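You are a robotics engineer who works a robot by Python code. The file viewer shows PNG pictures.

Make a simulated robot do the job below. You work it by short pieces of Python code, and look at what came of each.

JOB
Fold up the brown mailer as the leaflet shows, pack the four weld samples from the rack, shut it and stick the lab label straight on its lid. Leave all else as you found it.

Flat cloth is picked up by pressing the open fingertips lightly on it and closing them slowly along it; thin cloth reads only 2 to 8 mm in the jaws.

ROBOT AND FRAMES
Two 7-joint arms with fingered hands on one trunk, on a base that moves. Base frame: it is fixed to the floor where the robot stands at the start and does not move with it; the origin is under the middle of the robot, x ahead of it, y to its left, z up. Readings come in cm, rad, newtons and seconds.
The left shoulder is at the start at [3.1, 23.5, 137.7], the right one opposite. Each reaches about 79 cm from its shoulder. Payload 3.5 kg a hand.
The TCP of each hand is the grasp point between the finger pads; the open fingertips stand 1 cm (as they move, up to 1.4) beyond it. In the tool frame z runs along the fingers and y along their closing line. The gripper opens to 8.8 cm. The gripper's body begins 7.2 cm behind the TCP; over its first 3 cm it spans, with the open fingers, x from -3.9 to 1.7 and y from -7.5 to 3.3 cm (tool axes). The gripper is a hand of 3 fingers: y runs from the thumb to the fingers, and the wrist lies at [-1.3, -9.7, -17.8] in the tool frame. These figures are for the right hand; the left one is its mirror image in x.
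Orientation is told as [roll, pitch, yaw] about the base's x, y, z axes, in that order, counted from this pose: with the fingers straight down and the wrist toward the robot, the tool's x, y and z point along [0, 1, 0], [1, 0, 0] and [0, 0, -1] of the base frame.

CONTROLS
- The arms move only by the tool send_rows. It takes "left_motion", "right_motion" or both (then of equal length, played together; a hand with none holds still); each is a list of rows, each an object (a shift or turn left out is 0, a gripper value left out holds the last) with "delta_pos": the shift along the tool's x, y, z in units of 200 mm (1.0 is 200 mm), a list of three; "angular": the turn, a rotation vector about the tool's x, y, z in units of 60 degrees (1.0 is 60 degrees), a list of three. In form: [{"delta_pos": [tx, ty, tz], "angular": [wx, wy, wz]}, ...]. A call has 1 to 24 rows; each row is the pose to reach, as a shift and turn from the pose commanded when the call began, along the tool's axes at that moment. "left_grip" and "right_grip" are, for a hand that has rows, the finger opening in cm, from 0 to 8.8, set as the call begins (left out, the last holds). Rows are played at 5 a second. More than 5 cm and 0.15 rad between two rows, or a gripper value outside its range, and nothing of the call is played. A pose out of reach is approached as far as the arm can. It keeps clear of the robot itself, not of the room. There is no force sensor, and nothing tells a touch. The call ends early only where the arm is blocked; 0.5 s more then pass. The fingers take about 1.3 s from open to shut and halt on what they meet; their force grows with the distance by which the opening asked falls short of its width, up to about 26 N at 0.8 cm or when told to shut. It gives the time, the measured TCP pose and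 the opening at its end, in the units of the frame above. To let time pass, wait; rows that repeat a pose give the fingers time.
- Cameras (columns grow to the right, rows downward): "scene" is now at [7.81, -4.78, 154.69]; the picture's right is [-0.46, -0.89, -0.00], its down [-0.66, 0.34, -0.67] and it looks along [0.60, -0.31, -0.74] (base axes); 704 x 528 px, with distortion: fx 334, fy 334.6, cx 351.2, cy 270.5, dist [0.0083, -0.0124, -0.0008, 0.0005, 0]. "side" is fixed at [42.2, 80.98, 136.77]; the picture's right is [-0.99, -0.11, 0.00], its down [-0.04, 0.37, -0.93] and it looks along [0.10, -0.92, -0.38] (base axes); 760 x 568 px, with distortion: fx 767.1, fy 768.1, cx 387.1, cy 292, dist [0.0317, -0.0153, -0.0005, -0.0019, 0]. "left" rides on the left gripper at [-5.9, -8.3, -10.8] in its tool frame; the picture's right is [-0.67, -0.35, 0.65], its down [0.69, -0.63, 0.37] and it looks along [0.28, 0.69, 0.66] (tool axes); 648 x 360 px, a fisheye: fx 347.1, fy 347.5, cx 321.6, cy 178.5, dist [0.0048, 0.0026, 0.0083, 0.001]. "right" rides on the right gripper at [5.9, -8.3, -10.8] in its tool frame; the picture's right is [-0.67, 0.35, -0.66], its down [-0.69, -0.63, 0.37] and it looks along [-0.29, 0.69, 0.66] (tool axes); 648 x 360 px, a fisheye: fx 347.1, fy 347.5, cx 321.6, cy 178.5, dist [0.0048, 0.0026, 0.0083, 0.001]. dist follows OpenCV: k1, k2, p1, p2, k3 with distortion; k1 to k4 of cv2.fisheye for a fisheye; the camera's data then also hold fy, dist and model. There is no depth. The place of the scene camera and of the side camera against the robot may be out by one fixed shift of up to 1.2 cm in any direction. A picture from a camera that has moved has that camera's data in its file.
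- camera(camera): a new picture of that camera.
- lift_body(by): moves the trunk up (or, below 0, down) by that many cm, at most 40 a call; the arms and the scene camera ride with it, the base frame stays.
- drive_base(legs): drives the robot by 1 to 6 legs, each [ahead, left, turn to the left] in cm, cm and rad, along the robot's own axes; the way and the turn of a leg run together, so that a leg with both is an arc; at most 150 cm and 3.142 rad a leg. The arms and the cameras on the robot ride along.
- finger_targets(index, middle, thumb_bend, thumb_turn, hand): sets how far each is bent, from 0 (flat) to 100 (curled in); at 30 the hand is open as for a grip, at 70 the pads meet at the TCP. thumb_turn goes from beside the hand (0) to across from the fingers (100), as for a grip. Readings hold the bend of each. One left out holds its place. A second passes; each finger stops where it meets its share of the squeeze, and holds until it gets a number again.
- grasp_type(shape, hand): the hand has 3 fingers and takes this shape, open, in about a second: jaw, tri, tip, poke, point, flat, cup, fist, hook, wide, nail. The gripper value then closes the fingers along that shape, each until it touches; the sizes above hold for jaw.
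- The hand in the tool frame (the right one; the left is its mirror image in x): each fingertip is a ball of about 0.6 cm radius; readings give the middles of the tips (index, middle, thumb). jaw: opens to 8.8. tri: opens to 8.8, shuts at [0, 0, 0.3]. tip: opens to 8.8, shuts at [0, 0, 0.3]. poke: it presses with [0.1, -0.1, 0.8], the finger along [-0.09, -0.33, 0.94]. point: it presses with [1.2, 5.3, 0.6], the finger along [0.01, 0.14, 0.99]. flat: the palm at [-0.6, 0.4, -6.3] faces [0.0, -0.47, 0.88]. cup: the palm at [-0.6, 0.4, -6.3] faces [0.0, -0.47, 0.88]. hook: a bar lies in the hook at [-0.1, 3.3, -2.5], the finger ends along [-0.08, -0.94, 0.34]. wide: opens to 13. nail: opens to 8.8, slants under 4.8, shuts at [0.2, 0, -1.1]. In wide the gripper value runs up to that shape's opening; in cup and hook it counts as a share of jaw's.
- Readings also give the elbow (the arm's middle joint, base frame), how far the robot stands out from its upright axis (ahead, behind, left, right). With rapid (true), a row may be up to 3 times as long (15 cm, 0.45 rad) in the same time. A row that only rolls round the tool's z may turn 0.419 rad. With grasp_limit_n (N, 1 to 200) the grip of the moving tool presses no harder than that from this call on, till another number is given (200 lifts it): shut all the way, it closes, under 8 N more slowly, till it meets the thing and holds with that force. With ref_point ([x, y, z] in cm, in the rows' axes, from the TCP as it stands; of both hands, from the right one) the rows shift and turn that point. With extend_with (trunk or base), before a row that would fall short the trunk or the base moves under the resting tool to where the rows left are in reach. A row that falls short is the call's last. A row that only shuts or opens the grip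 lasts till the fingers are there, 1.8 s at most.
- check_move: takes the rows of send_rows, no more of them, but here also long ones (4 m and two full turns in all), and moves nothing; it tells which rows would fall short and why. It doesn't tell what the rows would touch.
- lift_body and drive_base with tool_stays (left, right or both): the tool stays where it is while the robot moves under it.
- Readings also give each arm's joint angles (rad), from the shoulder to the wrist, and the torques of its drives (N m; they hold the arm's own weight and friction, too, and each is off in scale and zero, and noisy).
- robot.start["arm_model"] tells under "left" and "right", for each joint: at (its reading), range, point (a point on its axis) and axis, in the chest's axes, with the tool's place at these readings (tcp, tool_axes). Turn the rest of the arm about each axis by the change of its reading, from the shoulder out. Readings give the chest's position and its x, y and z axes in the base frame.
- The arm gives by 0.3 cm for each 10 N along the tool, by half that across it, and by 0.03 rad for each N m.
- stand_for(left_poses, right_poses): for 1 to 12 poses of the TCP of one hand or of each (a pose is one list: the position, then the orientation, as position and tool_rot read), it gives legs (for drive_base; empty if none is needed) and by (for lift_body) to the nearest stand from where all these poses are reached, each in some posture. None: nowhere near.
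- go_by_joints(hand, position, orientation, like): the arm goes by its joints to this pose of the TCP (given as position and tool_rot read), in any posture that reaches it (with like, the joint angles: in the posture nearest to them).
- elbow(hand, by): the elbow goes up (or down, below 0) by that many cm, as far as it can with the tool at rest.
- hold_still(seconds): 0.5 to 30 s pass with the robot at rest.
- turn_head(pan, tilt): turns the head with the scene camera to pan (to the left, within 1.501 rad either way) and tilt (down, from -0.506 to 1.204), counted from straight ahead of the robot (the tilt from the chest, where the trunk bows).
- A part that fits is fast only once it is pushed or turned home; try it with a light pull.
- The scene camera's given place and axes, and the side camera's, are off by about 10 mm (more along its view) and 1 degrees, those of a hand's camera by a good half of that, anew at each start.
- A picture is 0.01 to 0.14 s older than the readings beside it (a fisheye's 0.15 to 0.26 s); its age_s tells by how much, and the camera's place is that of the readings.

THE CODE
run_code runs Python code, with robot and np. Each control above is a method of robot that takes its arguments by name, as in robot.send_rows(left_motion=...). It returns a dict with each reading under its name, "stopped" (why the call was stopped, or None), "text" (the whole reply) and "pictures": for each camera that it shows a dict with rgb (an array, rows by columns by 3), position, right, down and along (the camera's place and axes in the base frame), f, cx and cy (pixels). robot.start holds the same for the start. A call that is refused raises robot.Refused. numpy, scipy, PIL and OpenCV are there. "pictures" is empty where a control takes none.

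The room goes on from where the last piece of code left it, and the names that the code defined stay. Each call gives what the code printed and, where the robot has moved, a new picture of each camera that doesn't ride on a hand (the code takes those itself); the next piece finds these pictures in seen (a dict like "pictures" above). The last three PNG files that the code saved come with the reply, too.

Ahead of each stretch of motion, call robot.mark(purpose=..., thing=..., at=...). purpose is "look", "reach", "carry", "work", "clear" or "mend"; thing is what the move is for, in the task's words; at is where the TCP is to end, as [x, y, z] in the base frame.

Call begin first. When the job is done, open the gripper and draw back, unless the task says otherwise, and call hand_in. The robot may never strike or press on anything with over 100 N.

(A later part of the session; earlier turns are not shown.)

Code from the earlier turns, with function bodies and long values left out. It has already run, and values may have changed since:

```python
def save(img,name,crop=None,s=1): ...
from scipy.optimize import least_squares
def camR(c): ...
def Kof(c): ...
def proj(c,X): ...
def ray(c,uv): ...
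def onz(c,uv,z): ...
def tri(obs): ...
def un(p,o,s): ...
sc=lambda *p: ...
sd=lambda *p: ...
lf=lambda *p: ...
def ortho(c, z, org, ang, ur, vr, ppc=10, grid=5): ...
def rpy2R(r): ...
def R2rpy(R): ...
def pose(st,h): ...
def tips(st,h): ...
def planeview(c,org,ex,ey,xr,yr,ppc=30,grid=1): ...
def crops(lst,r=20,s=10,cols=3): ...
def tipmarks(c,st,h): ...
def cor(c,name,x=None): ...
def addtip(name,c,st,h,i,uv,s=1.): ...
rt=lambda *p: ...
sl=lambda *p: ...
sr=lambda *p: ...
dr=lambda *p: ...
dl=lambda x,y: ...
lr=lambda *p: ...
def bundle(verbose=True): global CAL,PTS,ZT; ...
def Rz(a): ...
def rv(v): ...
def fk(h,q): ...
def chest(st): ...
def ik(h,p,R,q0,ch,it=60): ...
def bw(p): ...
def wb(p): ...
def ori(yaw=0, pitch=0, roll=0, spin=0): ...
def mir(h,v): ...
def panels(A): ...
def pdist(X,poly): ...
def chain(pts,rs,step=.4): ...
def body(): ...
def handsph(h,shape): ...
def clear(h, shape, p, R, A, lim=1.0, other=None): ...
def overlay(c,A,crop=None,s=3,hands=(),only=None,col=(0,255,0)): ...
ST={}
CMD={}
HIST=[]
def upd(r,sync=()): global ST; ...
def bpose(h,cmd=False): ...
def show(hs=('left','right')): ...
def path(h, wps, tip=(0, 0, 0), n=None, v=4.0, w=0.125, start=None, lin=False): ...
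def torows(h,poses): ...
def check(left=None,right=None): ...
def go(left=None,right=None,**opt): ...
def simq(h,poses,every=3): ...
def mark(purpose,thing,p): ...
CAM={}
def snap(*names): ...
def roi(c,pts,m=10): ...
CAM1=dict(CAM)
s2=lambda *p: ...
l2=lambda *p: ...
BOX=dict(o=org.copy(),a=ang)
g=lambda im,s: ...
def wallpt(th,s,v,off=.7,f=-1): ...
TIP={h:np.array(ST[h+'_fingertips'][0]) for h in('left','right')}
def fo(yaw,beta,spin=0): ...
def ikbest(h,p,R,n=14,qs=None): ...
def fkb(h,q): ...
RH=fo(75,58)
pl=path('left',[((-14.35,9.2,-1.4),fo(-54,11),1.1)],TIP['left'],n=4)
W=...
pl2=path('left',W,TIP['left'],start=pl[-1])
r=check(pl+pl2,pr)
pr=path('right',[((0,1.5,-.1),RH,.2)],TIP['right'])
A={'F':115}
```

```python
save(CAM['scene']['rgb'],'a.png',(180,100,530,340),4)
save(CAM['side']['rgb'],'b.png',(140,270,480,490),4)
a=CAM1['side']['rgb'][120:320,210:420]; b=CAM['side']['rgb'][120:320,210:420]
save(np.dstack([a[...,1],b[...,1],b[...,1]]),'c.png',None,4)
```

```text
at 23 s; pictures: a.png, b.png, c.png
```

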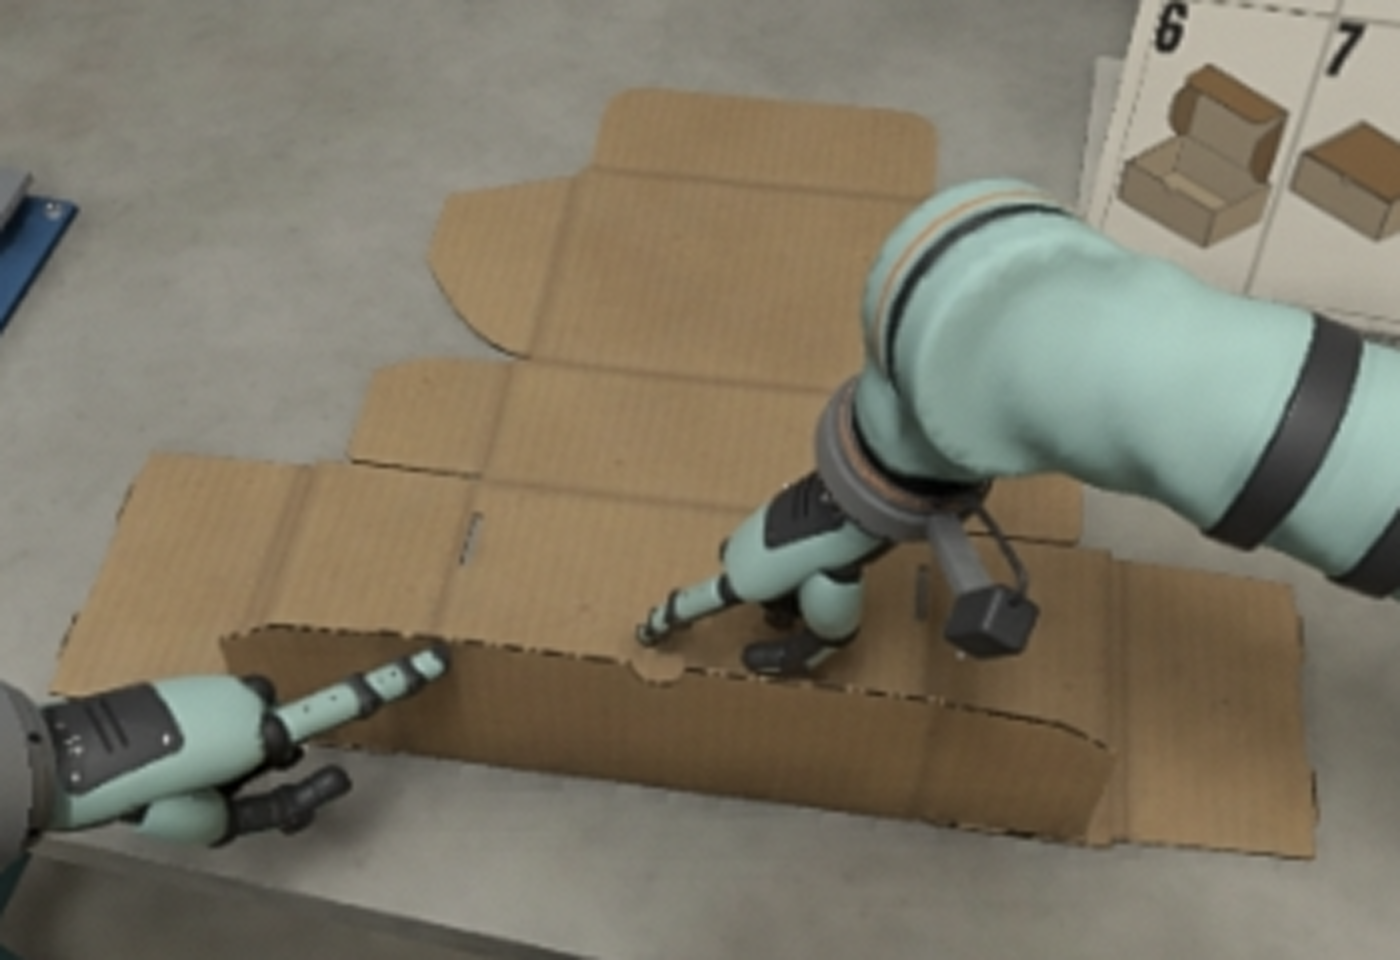

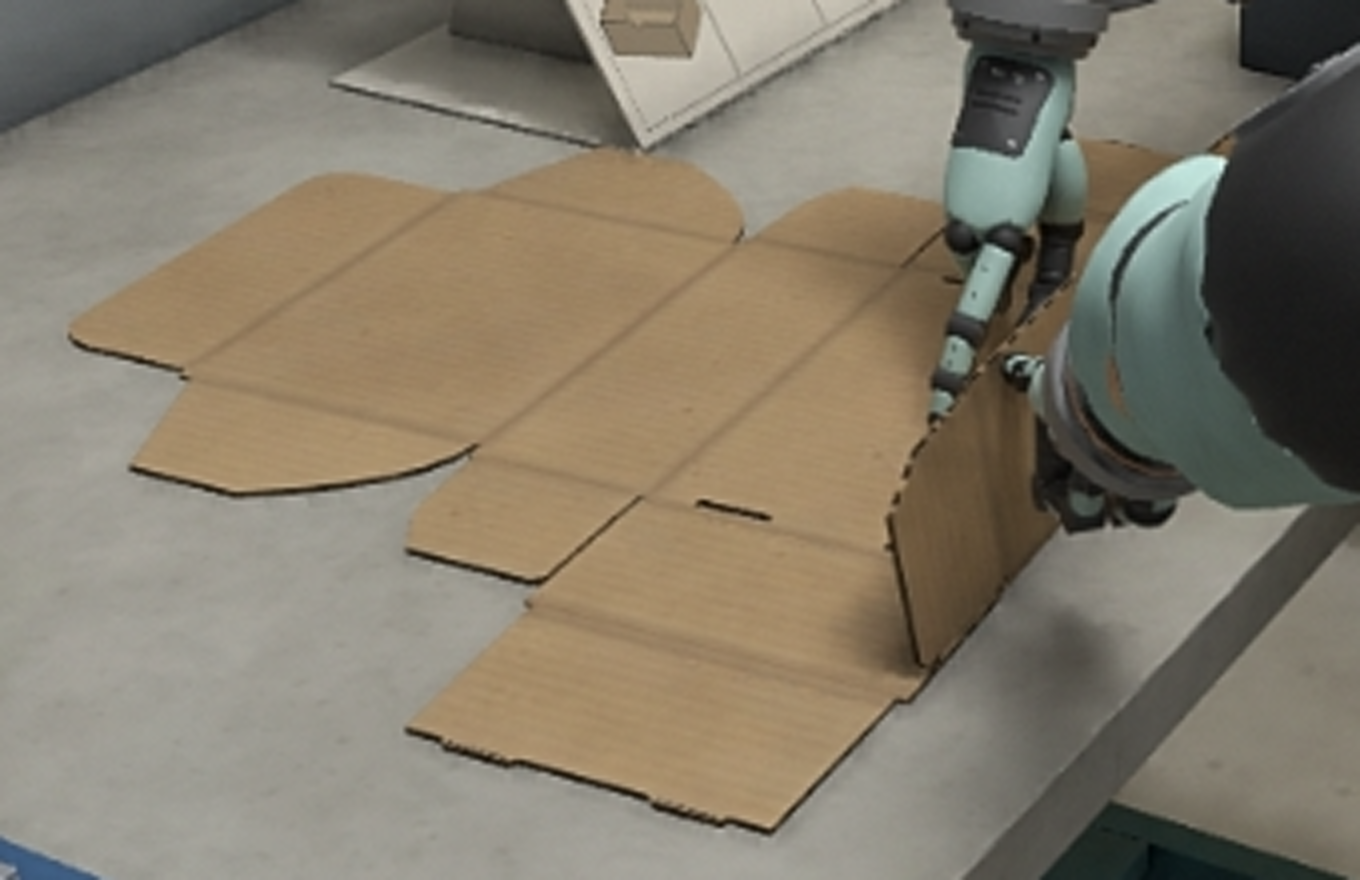

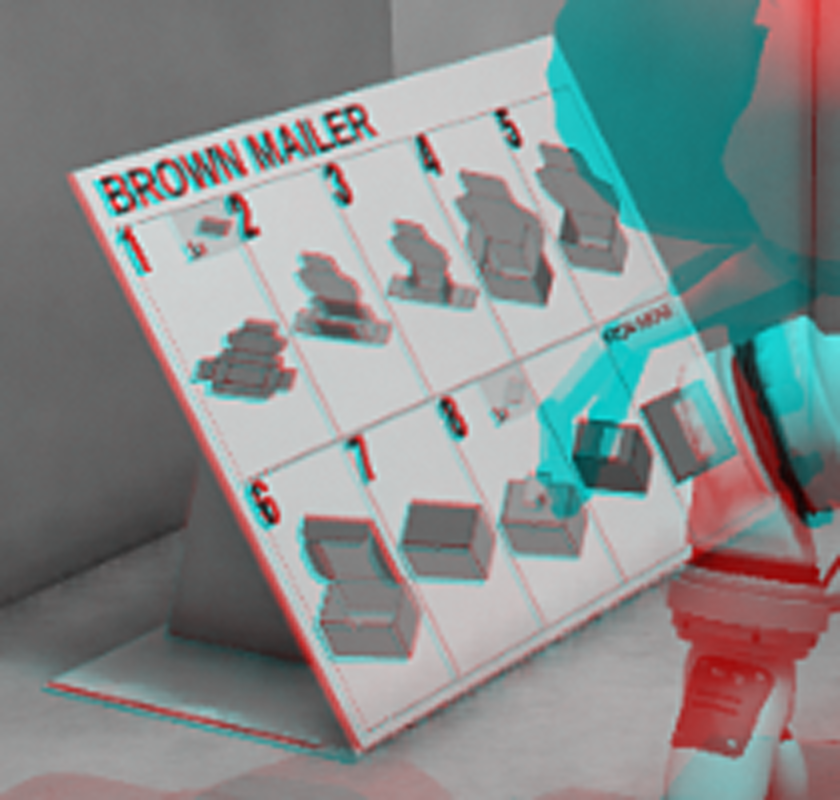

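```python
def fit(ob,A,free,posefree=True,setit=True):
    b0=dict(BOX); x0=np.r_[0,0,0,[A.get(k,0) for k in free]]
    def f(x):
        PN=panels({**A,**dict(zip(free,x[3:]))}); a=b0['a']+np.radians(x[2]); o=b0['o']+[x[0],x[1],0]
        r=np.concatenate([proj(c,o+Rz(a)@PN[n][i])[0]-uv for c,n,i,uv in ob])
        return np.r_[r,x[:3]*(.01 if posefree else 100),(x[3:]-x0[3:])*.003]
    s=least_squares(f,x0,loss='soft_l1'); x=s.x; A2={**A,**dict(zip(free,x[3:].round(1).tolist()))}
    print('shift',np.r_[x[:2],0]@Rz(b0['a']),'turn %.2f'%x[2],{k:A2[k] for k in free},'res',np.linalg.norm(s.fun[:2*len(ob)].reshape(-1,2),axis=1).round(1))
    if setit: BOX['o']=b0['o']+[x[0],x[1],0]; BOX['a']=b0['a']+np.radians(x[2])
    return A2
BOX0=dict(BOX)
a=lambda *p:un(p,(180,100),4); b=lambda *p:un(p,(140,270),4); cs,cd=CAM['scene'],CAM['side']
A=fit([(cs,'iL',2,a(151,454)),(cs,'iL',3,a(50,693)),(cs,'iR',2,a(1293,586)),(cs,'iR',3,a(1315,857)),(cs,'dL',5,a(447,194)),(cs,'base',2,a(481,476)),(cs,'eFL',2,a(221,637)),(cs,'eFR',2,a(1114,751)),(cs,'eFR',1,a(1088,840)),
 (cd,'iL',2,b(406,730)),(cd,'iL',3,b(771,830)),(cd,'dL',5,b(130,467)),(cd,'base',2,b(641,496)),(cd,'base',3,b(900,268)),(cd,'eFL',2,b(893,516)),(cd,'eFL',1,b(921,663))],{'F':100},['F','eFL','eFR'])
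print(BOX); show()
save(overlay(cs,A,(180,100,530,340),4),'a.png'); save(np.vstack([overlay(CAM['left'],A,None,1.8),overlay(CAM['right'],A,None,1.8)]),'b.png')
for H in HIST: print(H['left_joint torques'],H['right_joint torques'])
```

```text
shift [ 1.08 -0.16  0.  ] turn -9.27 {'F': 102.9, 'eFL': -0.7, 'eFR': -0.3} res [0.7 0.8 1.  0.5 0.8 1.2 1.3 1.8 1.1 0.9 0.9 0.5 0.5 0.9 1.7 2. ]
{'o': array([ 55.02, -27.06,  80.32]), 'a': np.float64(-0.3140479047912754)}
left fingers tcp [-12.39  14.55   3.09] err [0.05 0.26 0.14] 0.006 w 4.55 bend [0.0, 100.0, 99.0, 87.0]
   tips [[-6.93, 8.82, 7.25], [-12.81, 16.09, 7.75], [-11.91, 11.94, 5.82]] tool [[-0.18, 8.51, -2.73], [0.8, -0.57, -4.82], [-1.5, 2.62, -2.31]] 
   q [0.918, 1.37, -1.457, 2.346, 0.442, -0.513, 1.011] elbow [-32.96  46.52  32.57]
right fingers tcp [-1.04 -6.84  0.99] err [0.15 0.03 0.23] 0.021 w 4.05 bend [1.0, 100.0, 99.0, 88.0]
   tips [[-0.58, 1.48, 0.33], [-0.16, -5.88, 5.86], [-2.13, -3.56, 2.32]] tool [[0.42, 8.09, -2.09], [-0.78, -0.59, -4.94], [1.43, 2.55, -2.28]] 
   q [0.923, 0.623, -0.962, 1.77, 1.538, -1.621, 0.326] elbow [-10.02 -37.25  20.09]
[0.56, 7.65, 2.05, 3.7, -0.08, 0.25, 0.03] [9.76, 2.75, 3.92, 2.03, 0.12, 0.14, -0.04]
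[1.62, 6.87, 2.19, 4.03, -0.13, 0.4, 0.0] [8.22, 1.92, 3.17, 1.94, 0.01, 0.1, -0.02]
[7.49, 6.93, 4.65, 1.67, -0.44, 0.12, 0.1] [7.72, 1.66, 2.14, 2.11, 0.33, -0.05, -0.1]
at 23 s; pictures: a.png, b.png
```

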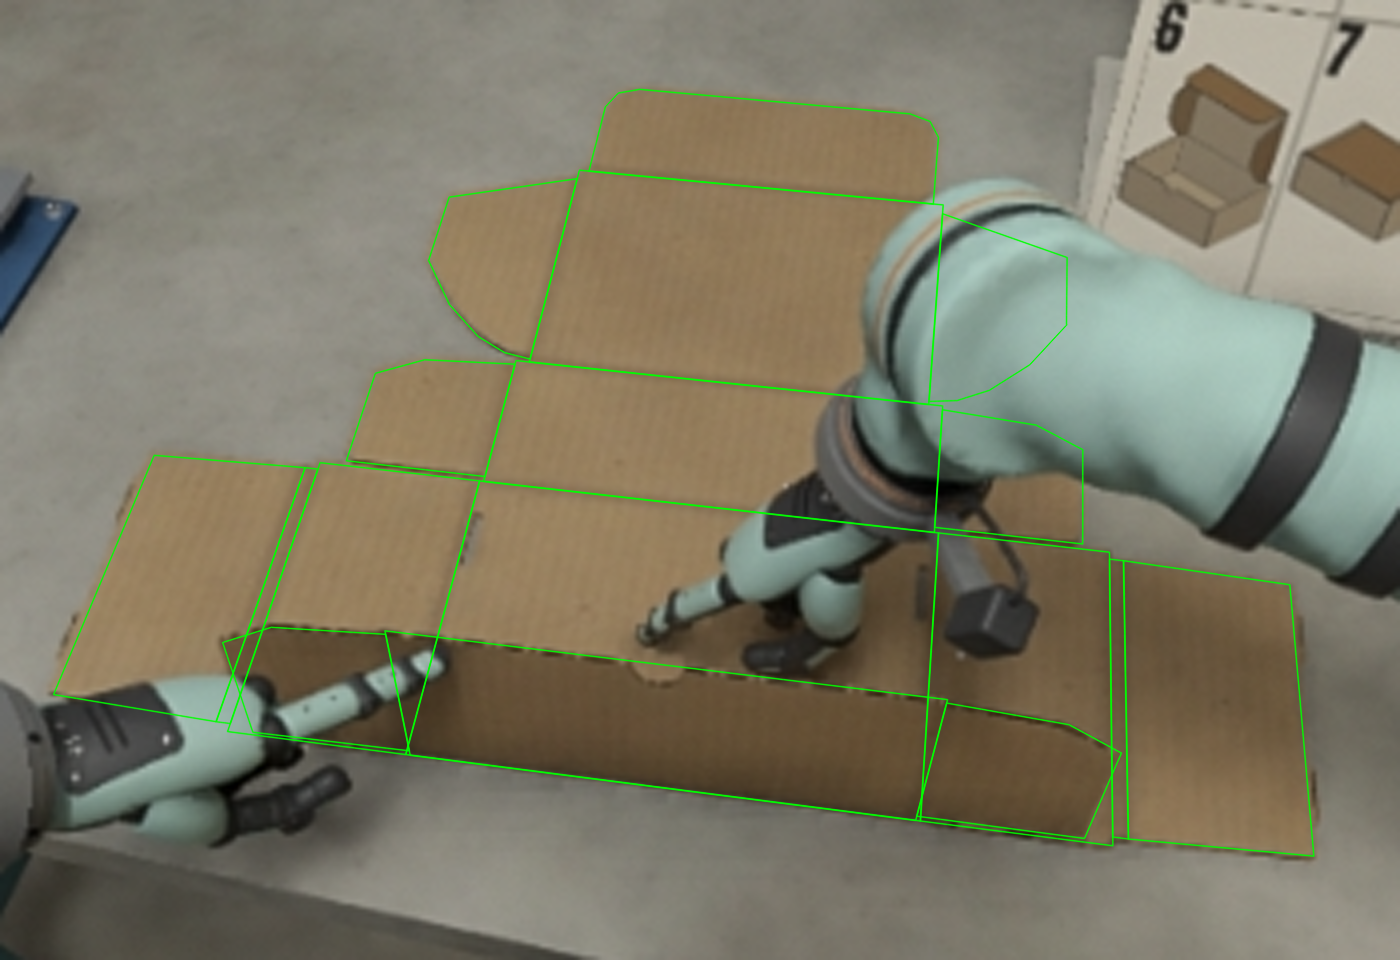

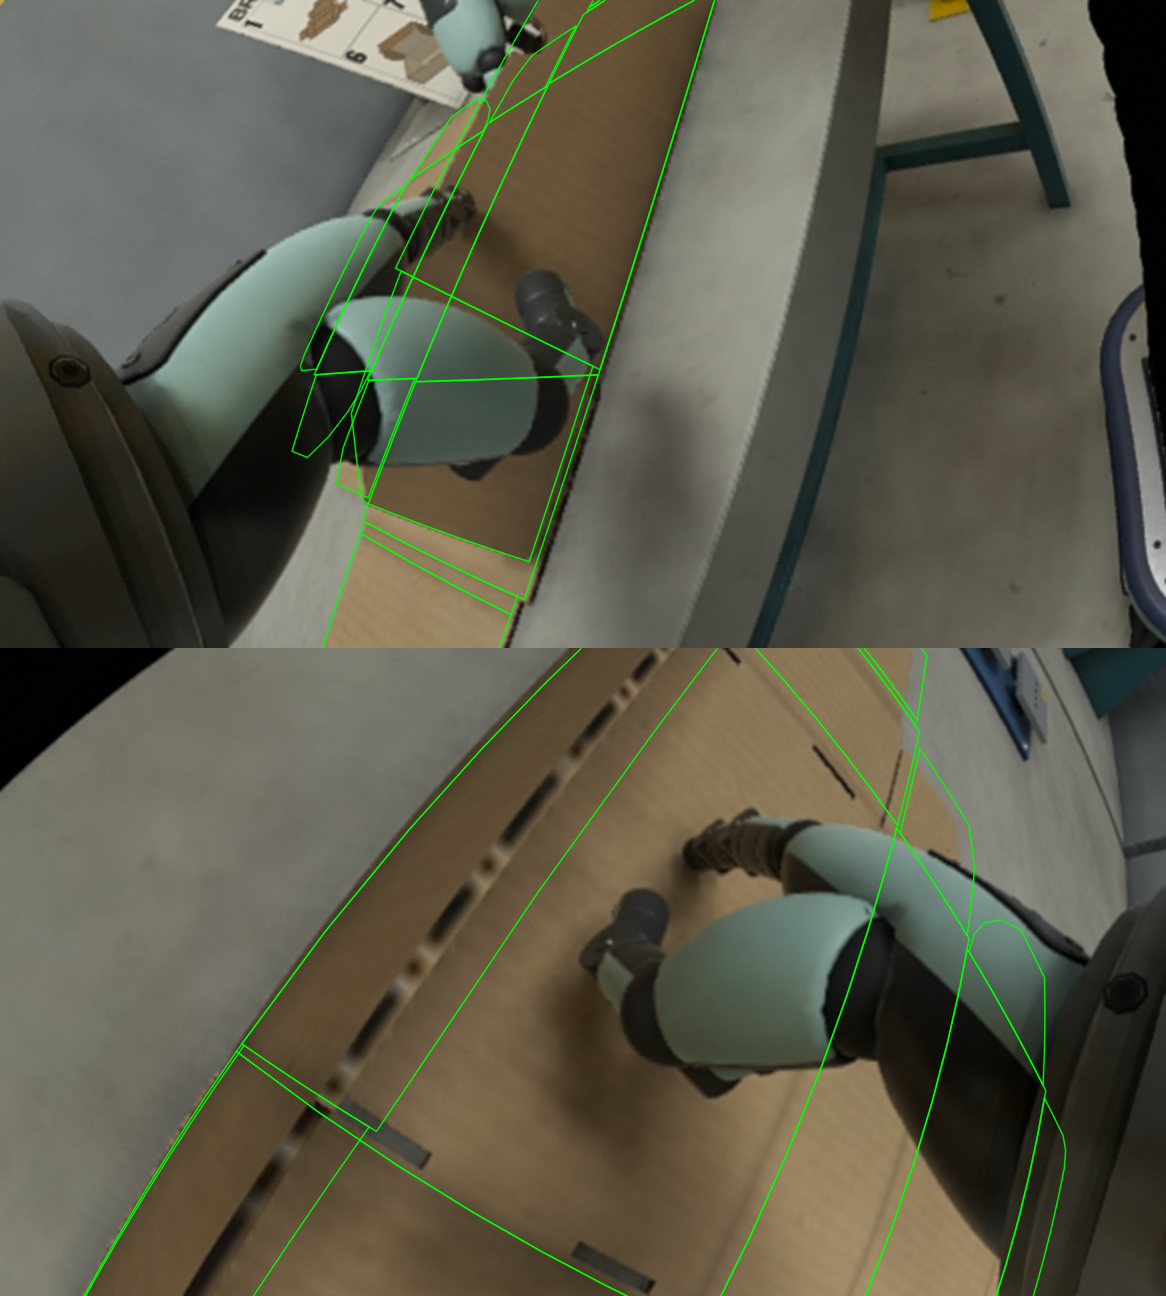

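```python
p,R=bpose('left',True); t=p+R@TIP['left']; print(t)
pl=path('left',[(t+[-3.2,1.0,.6],None,1.2)],TIP['left'])
r=check(pl)
if 'short' not in r['text']:
    mark('clear','front wall of the mailer',pl[-1][0]); go(pl); show(); print(ST['right_joint torques'])
    snap(); save(overlay(CAM['scene'],A,(180,100,530,340),4),'a.png'); save(np.vstack([overlay(CAM['left'],A,None,1.8),overlay(CAM['right'],A,None,1.8)]),'b.png')
```

```text
[-7.79  8.21  6.31]
check n=3: every row is in reach
left fingertips at the last pose, as now bent (base frame): [[48.5, -14.7, 88.0], [45.1, -5.9, 88.6], [44.7, -10.1, 86.6]]
left fingers tcp [-15.44  15.62   3.66] err [0.19 0.32 0.11] 0.006 w 4.55 bend [0.0, 100.0, 99.0, 87.0]
   tips [[-9.84, 10.02, 7.71], [-15.89, 17.16, 8.31], [-14.96, 13.01, 6.39]] tool [[-0.03, 8.5, -2.6], [0.8, -0.57, -4.82], [-1.5, 2.62, -2.31]] 
   q [0.819, 1.461, -1.415, 2.438, 0.36, -0.51, 1.042] elbow [-36.01  47.23  33.54]
right fingers tcp [-1.   -6.77  0.73] err [ 0.19  0.1  -0.03] 0.004 w 4.85 bend [0.0, 100.0, 99.0, 88.0]
   tips [[-0.06, 2.39, 0.73], [-0.11, -5.72, 5.58], [-2.1, -3.46, 2.01]] tool [[-0.01, 8.65, -3.14], [-0.78, -0.59, -4.94], [1.43, 2.55, -2.28]] 
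   q [0.929, 0.62, -0.972, 1.765, 1.541, -1.634, 0.333] elbow [-10.09 -37.13  20.02]
[9.52, 1.91, 3.6, 2.38, 0.1, 0.11, 0.05]
at 24 s; pictures: scene, side, a.png, b.png
```

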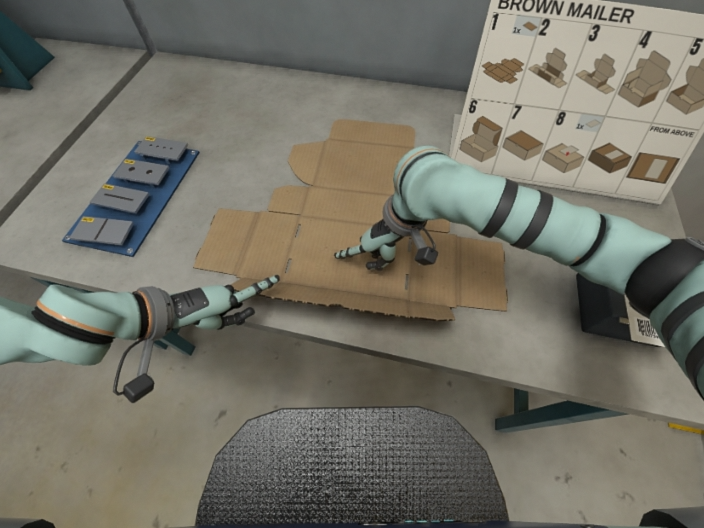

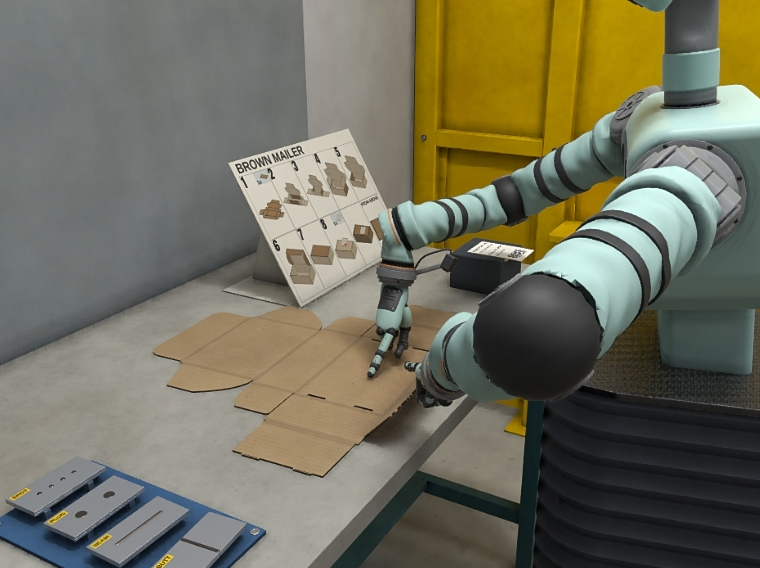

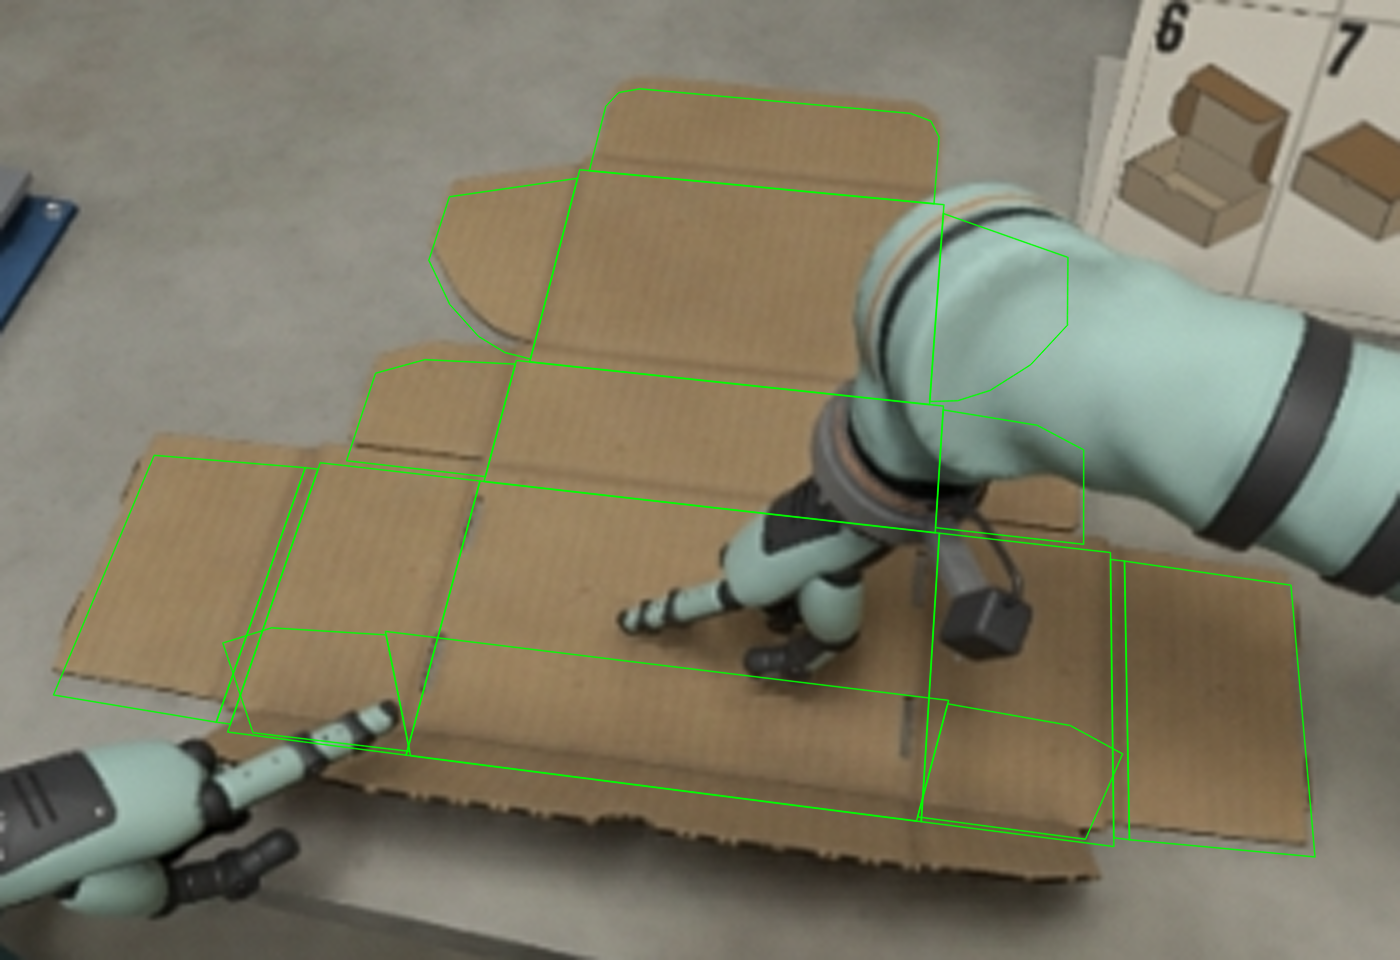

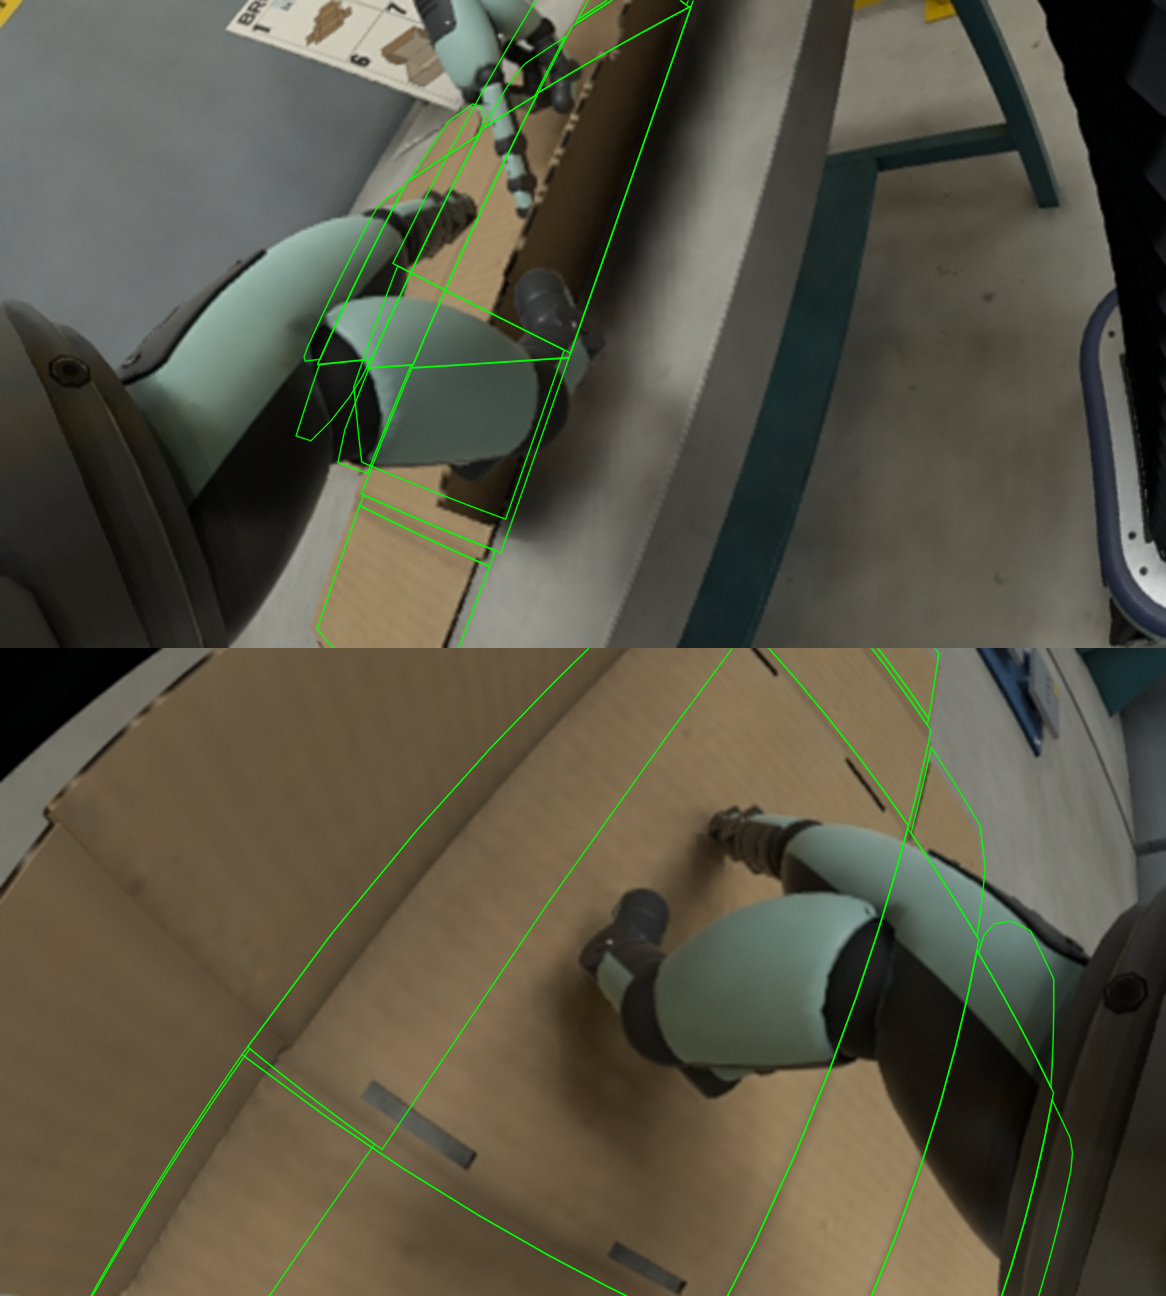

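```python
save(CAM['side']['rgb'],'b.png',(140,270,480,490),4)
cs,cd,cr,cl=CAM['scene'],CAM['side'],CAM['right'],CAM['left']
A=fit([(cs,'iL',2,a(156,434)),(cs,'iL',3,a(55,670)),(cs,'iR',2,a(1288,573)),(cs,'iR',3,a(1306,845)),(cs,'dL',5,a(452,181)),(cs,'base',2,a(482,459)),(cs,'eFR',2,a(1099,878)),(cs,'eFR',1,a(1084,832)),
 (cr,'F',3,l2(46,812-648)),(cr,'base',0,l2(281,1055-648)),(cl,'eFL',2,l2(438,506))],{'F':55},['F'])
save(np.vstack([overlay(CAM['left'],A,None,1.8),overlay(CAM['right'],A,None,1.8)]),'c.png'); show()
```

```text
shift [0.88 0.37 0.  ] turn -0.73 {'F': 57.2} res [ 0.2  0.4  1.2  1.   0.5  1.4  6.3  2.9  1.3  1.4 12.3]
left fingers tcp [-16.52  15.04   3.66] err [0.18 0.32 0.11] 0.006 w 4.55 bend [0.0, 100.0, 99.0, 87.0]
   tips [[-10.85, 9.52, 7.71], [-16.98, 16.58, 8.31], [-16.0, 12.44, 6.39]] tool [[-0.03, 8.5, -2.6], [0.8, -0.57, -4.82], [-1.5, 2.62, -2.31]] 
   q [0.819, 1.461, -1.415, 2.438, 0.36, -0.51, 1.042] elbow [-37.48  46.39  33.54]
right fingers tcp [-1.79 -7.16  0.73] err [ 0.19  0.11 -0.03] 0.004 w 4.85 bend [0.0, 100.0, 99.0, 88.0]
   tips [[-0.97, 2.0, 0.73], [-0.91, -6.1, 5.58], [-2.94, -3.87, 2.01]] tool [[-0.01, 8.65, -3.14], [-0.78, -0.59, -4.94], [1.43, 2.55, -2.28]] 
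   q [0.929, 0.62, -0.972, 1.765, 1.541, -1.634, 0.333] elbow [-10.49 -37.64  20.02]
at 24 s; pictures: b.png, c.png
```

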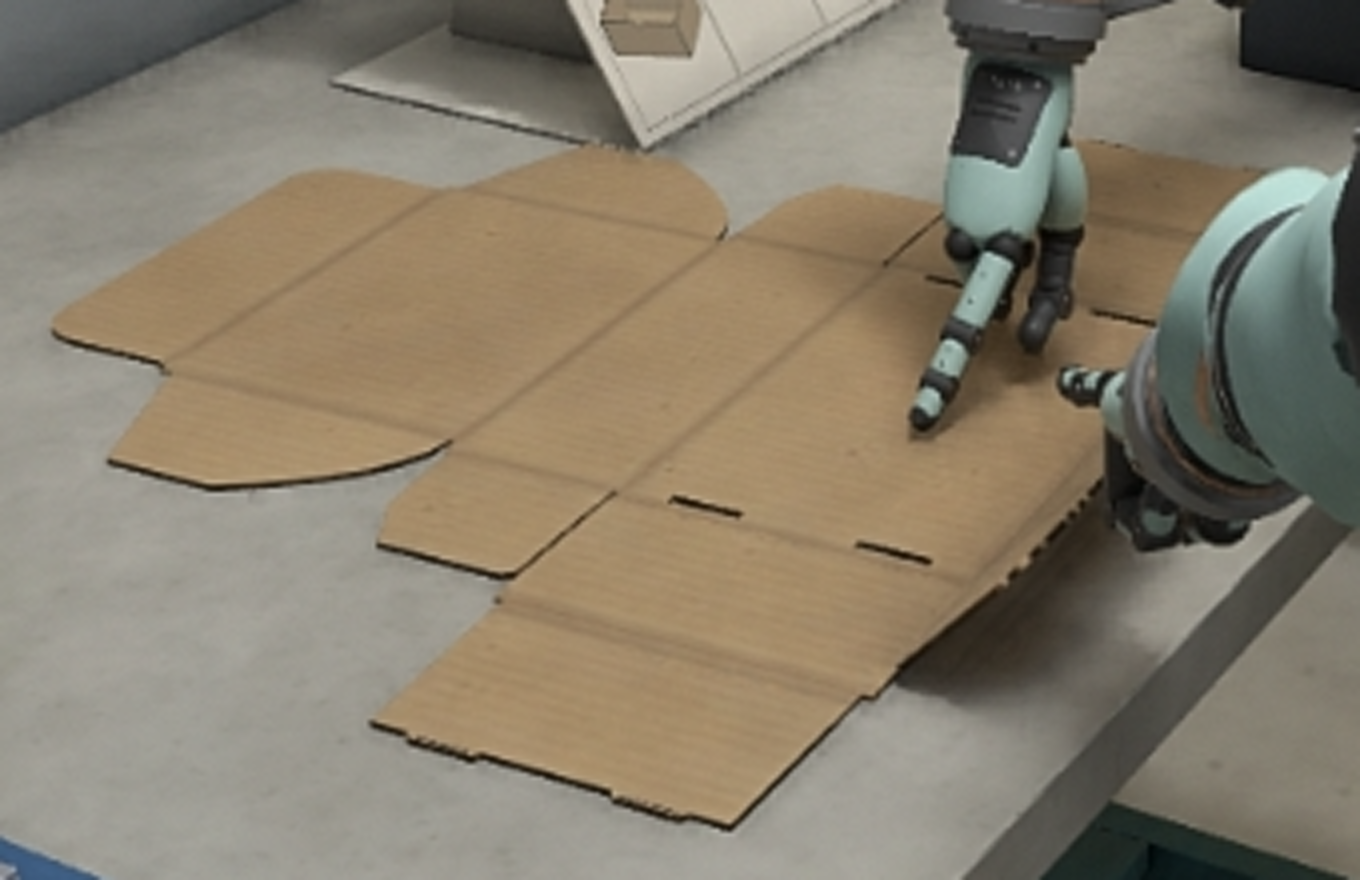

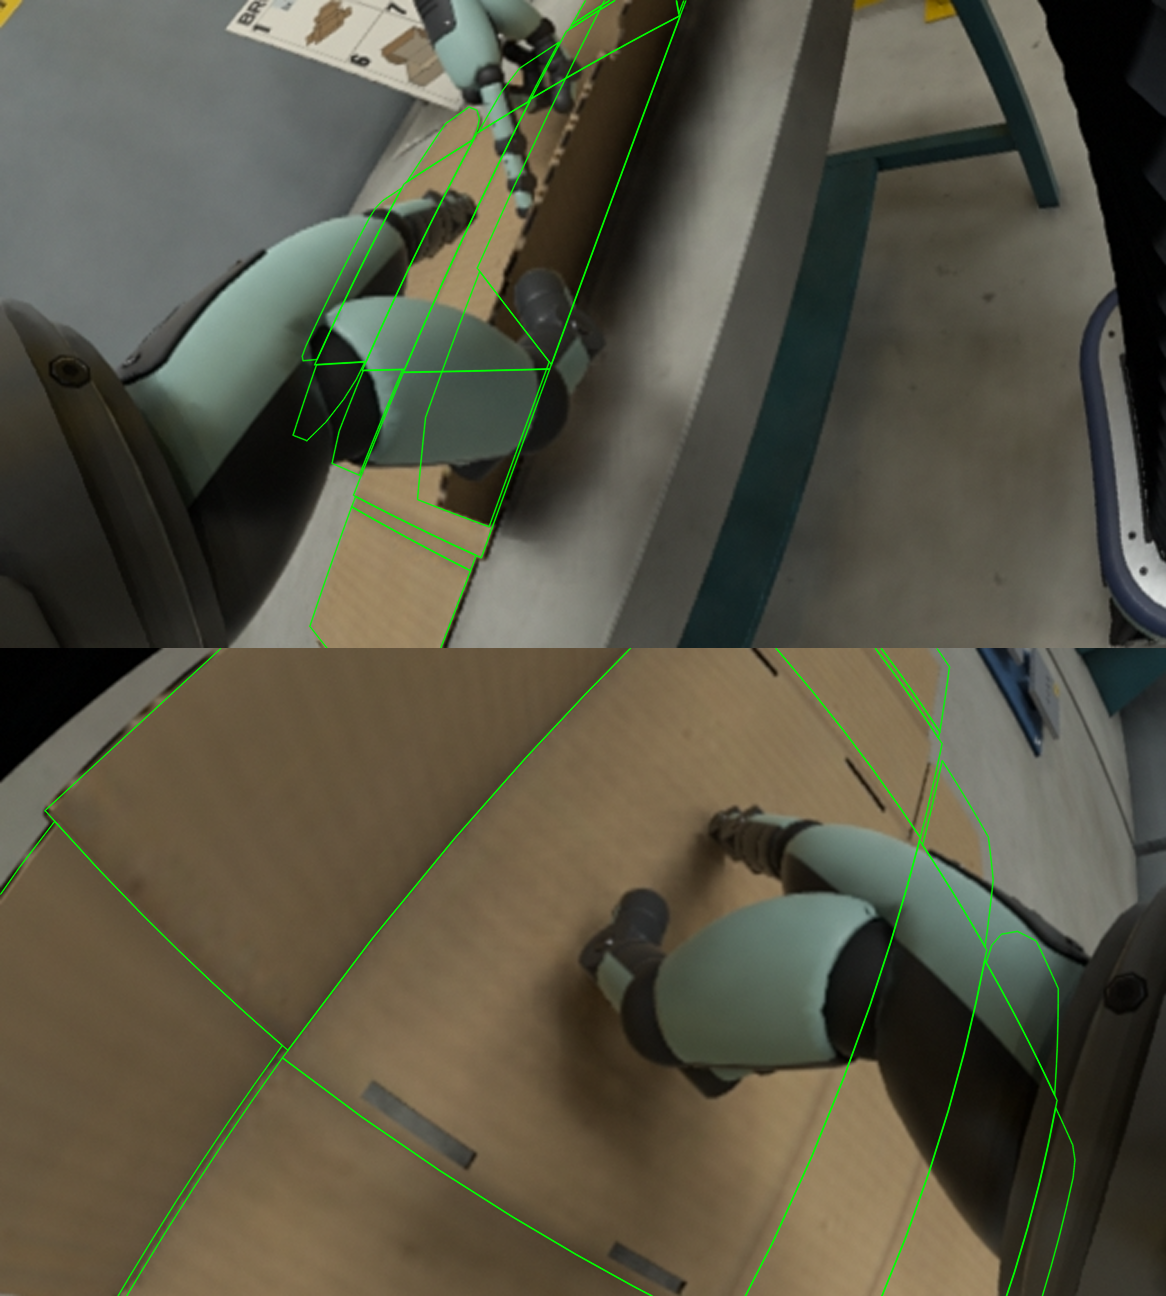

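```python
snap(); r=robot.camera(camera='side'); print(r.keys(), r['text'])
save(overlay(CAM['scene'],A,(180,100,530,340),4),'a.png'); save(np.vstack([overlay(CAM['left'],A,None,1.8),overlay(CAM['right'],A,None,1.8)]),'c.png'); save(overlay(CAM['side'],A,(140,270,480,490),4),'b.png')
```

```text
dict_keys(['stopped', 'text', 'taken', 'pictures']) taken
at 24 s; pictures: a.png, c.png, b.png
```

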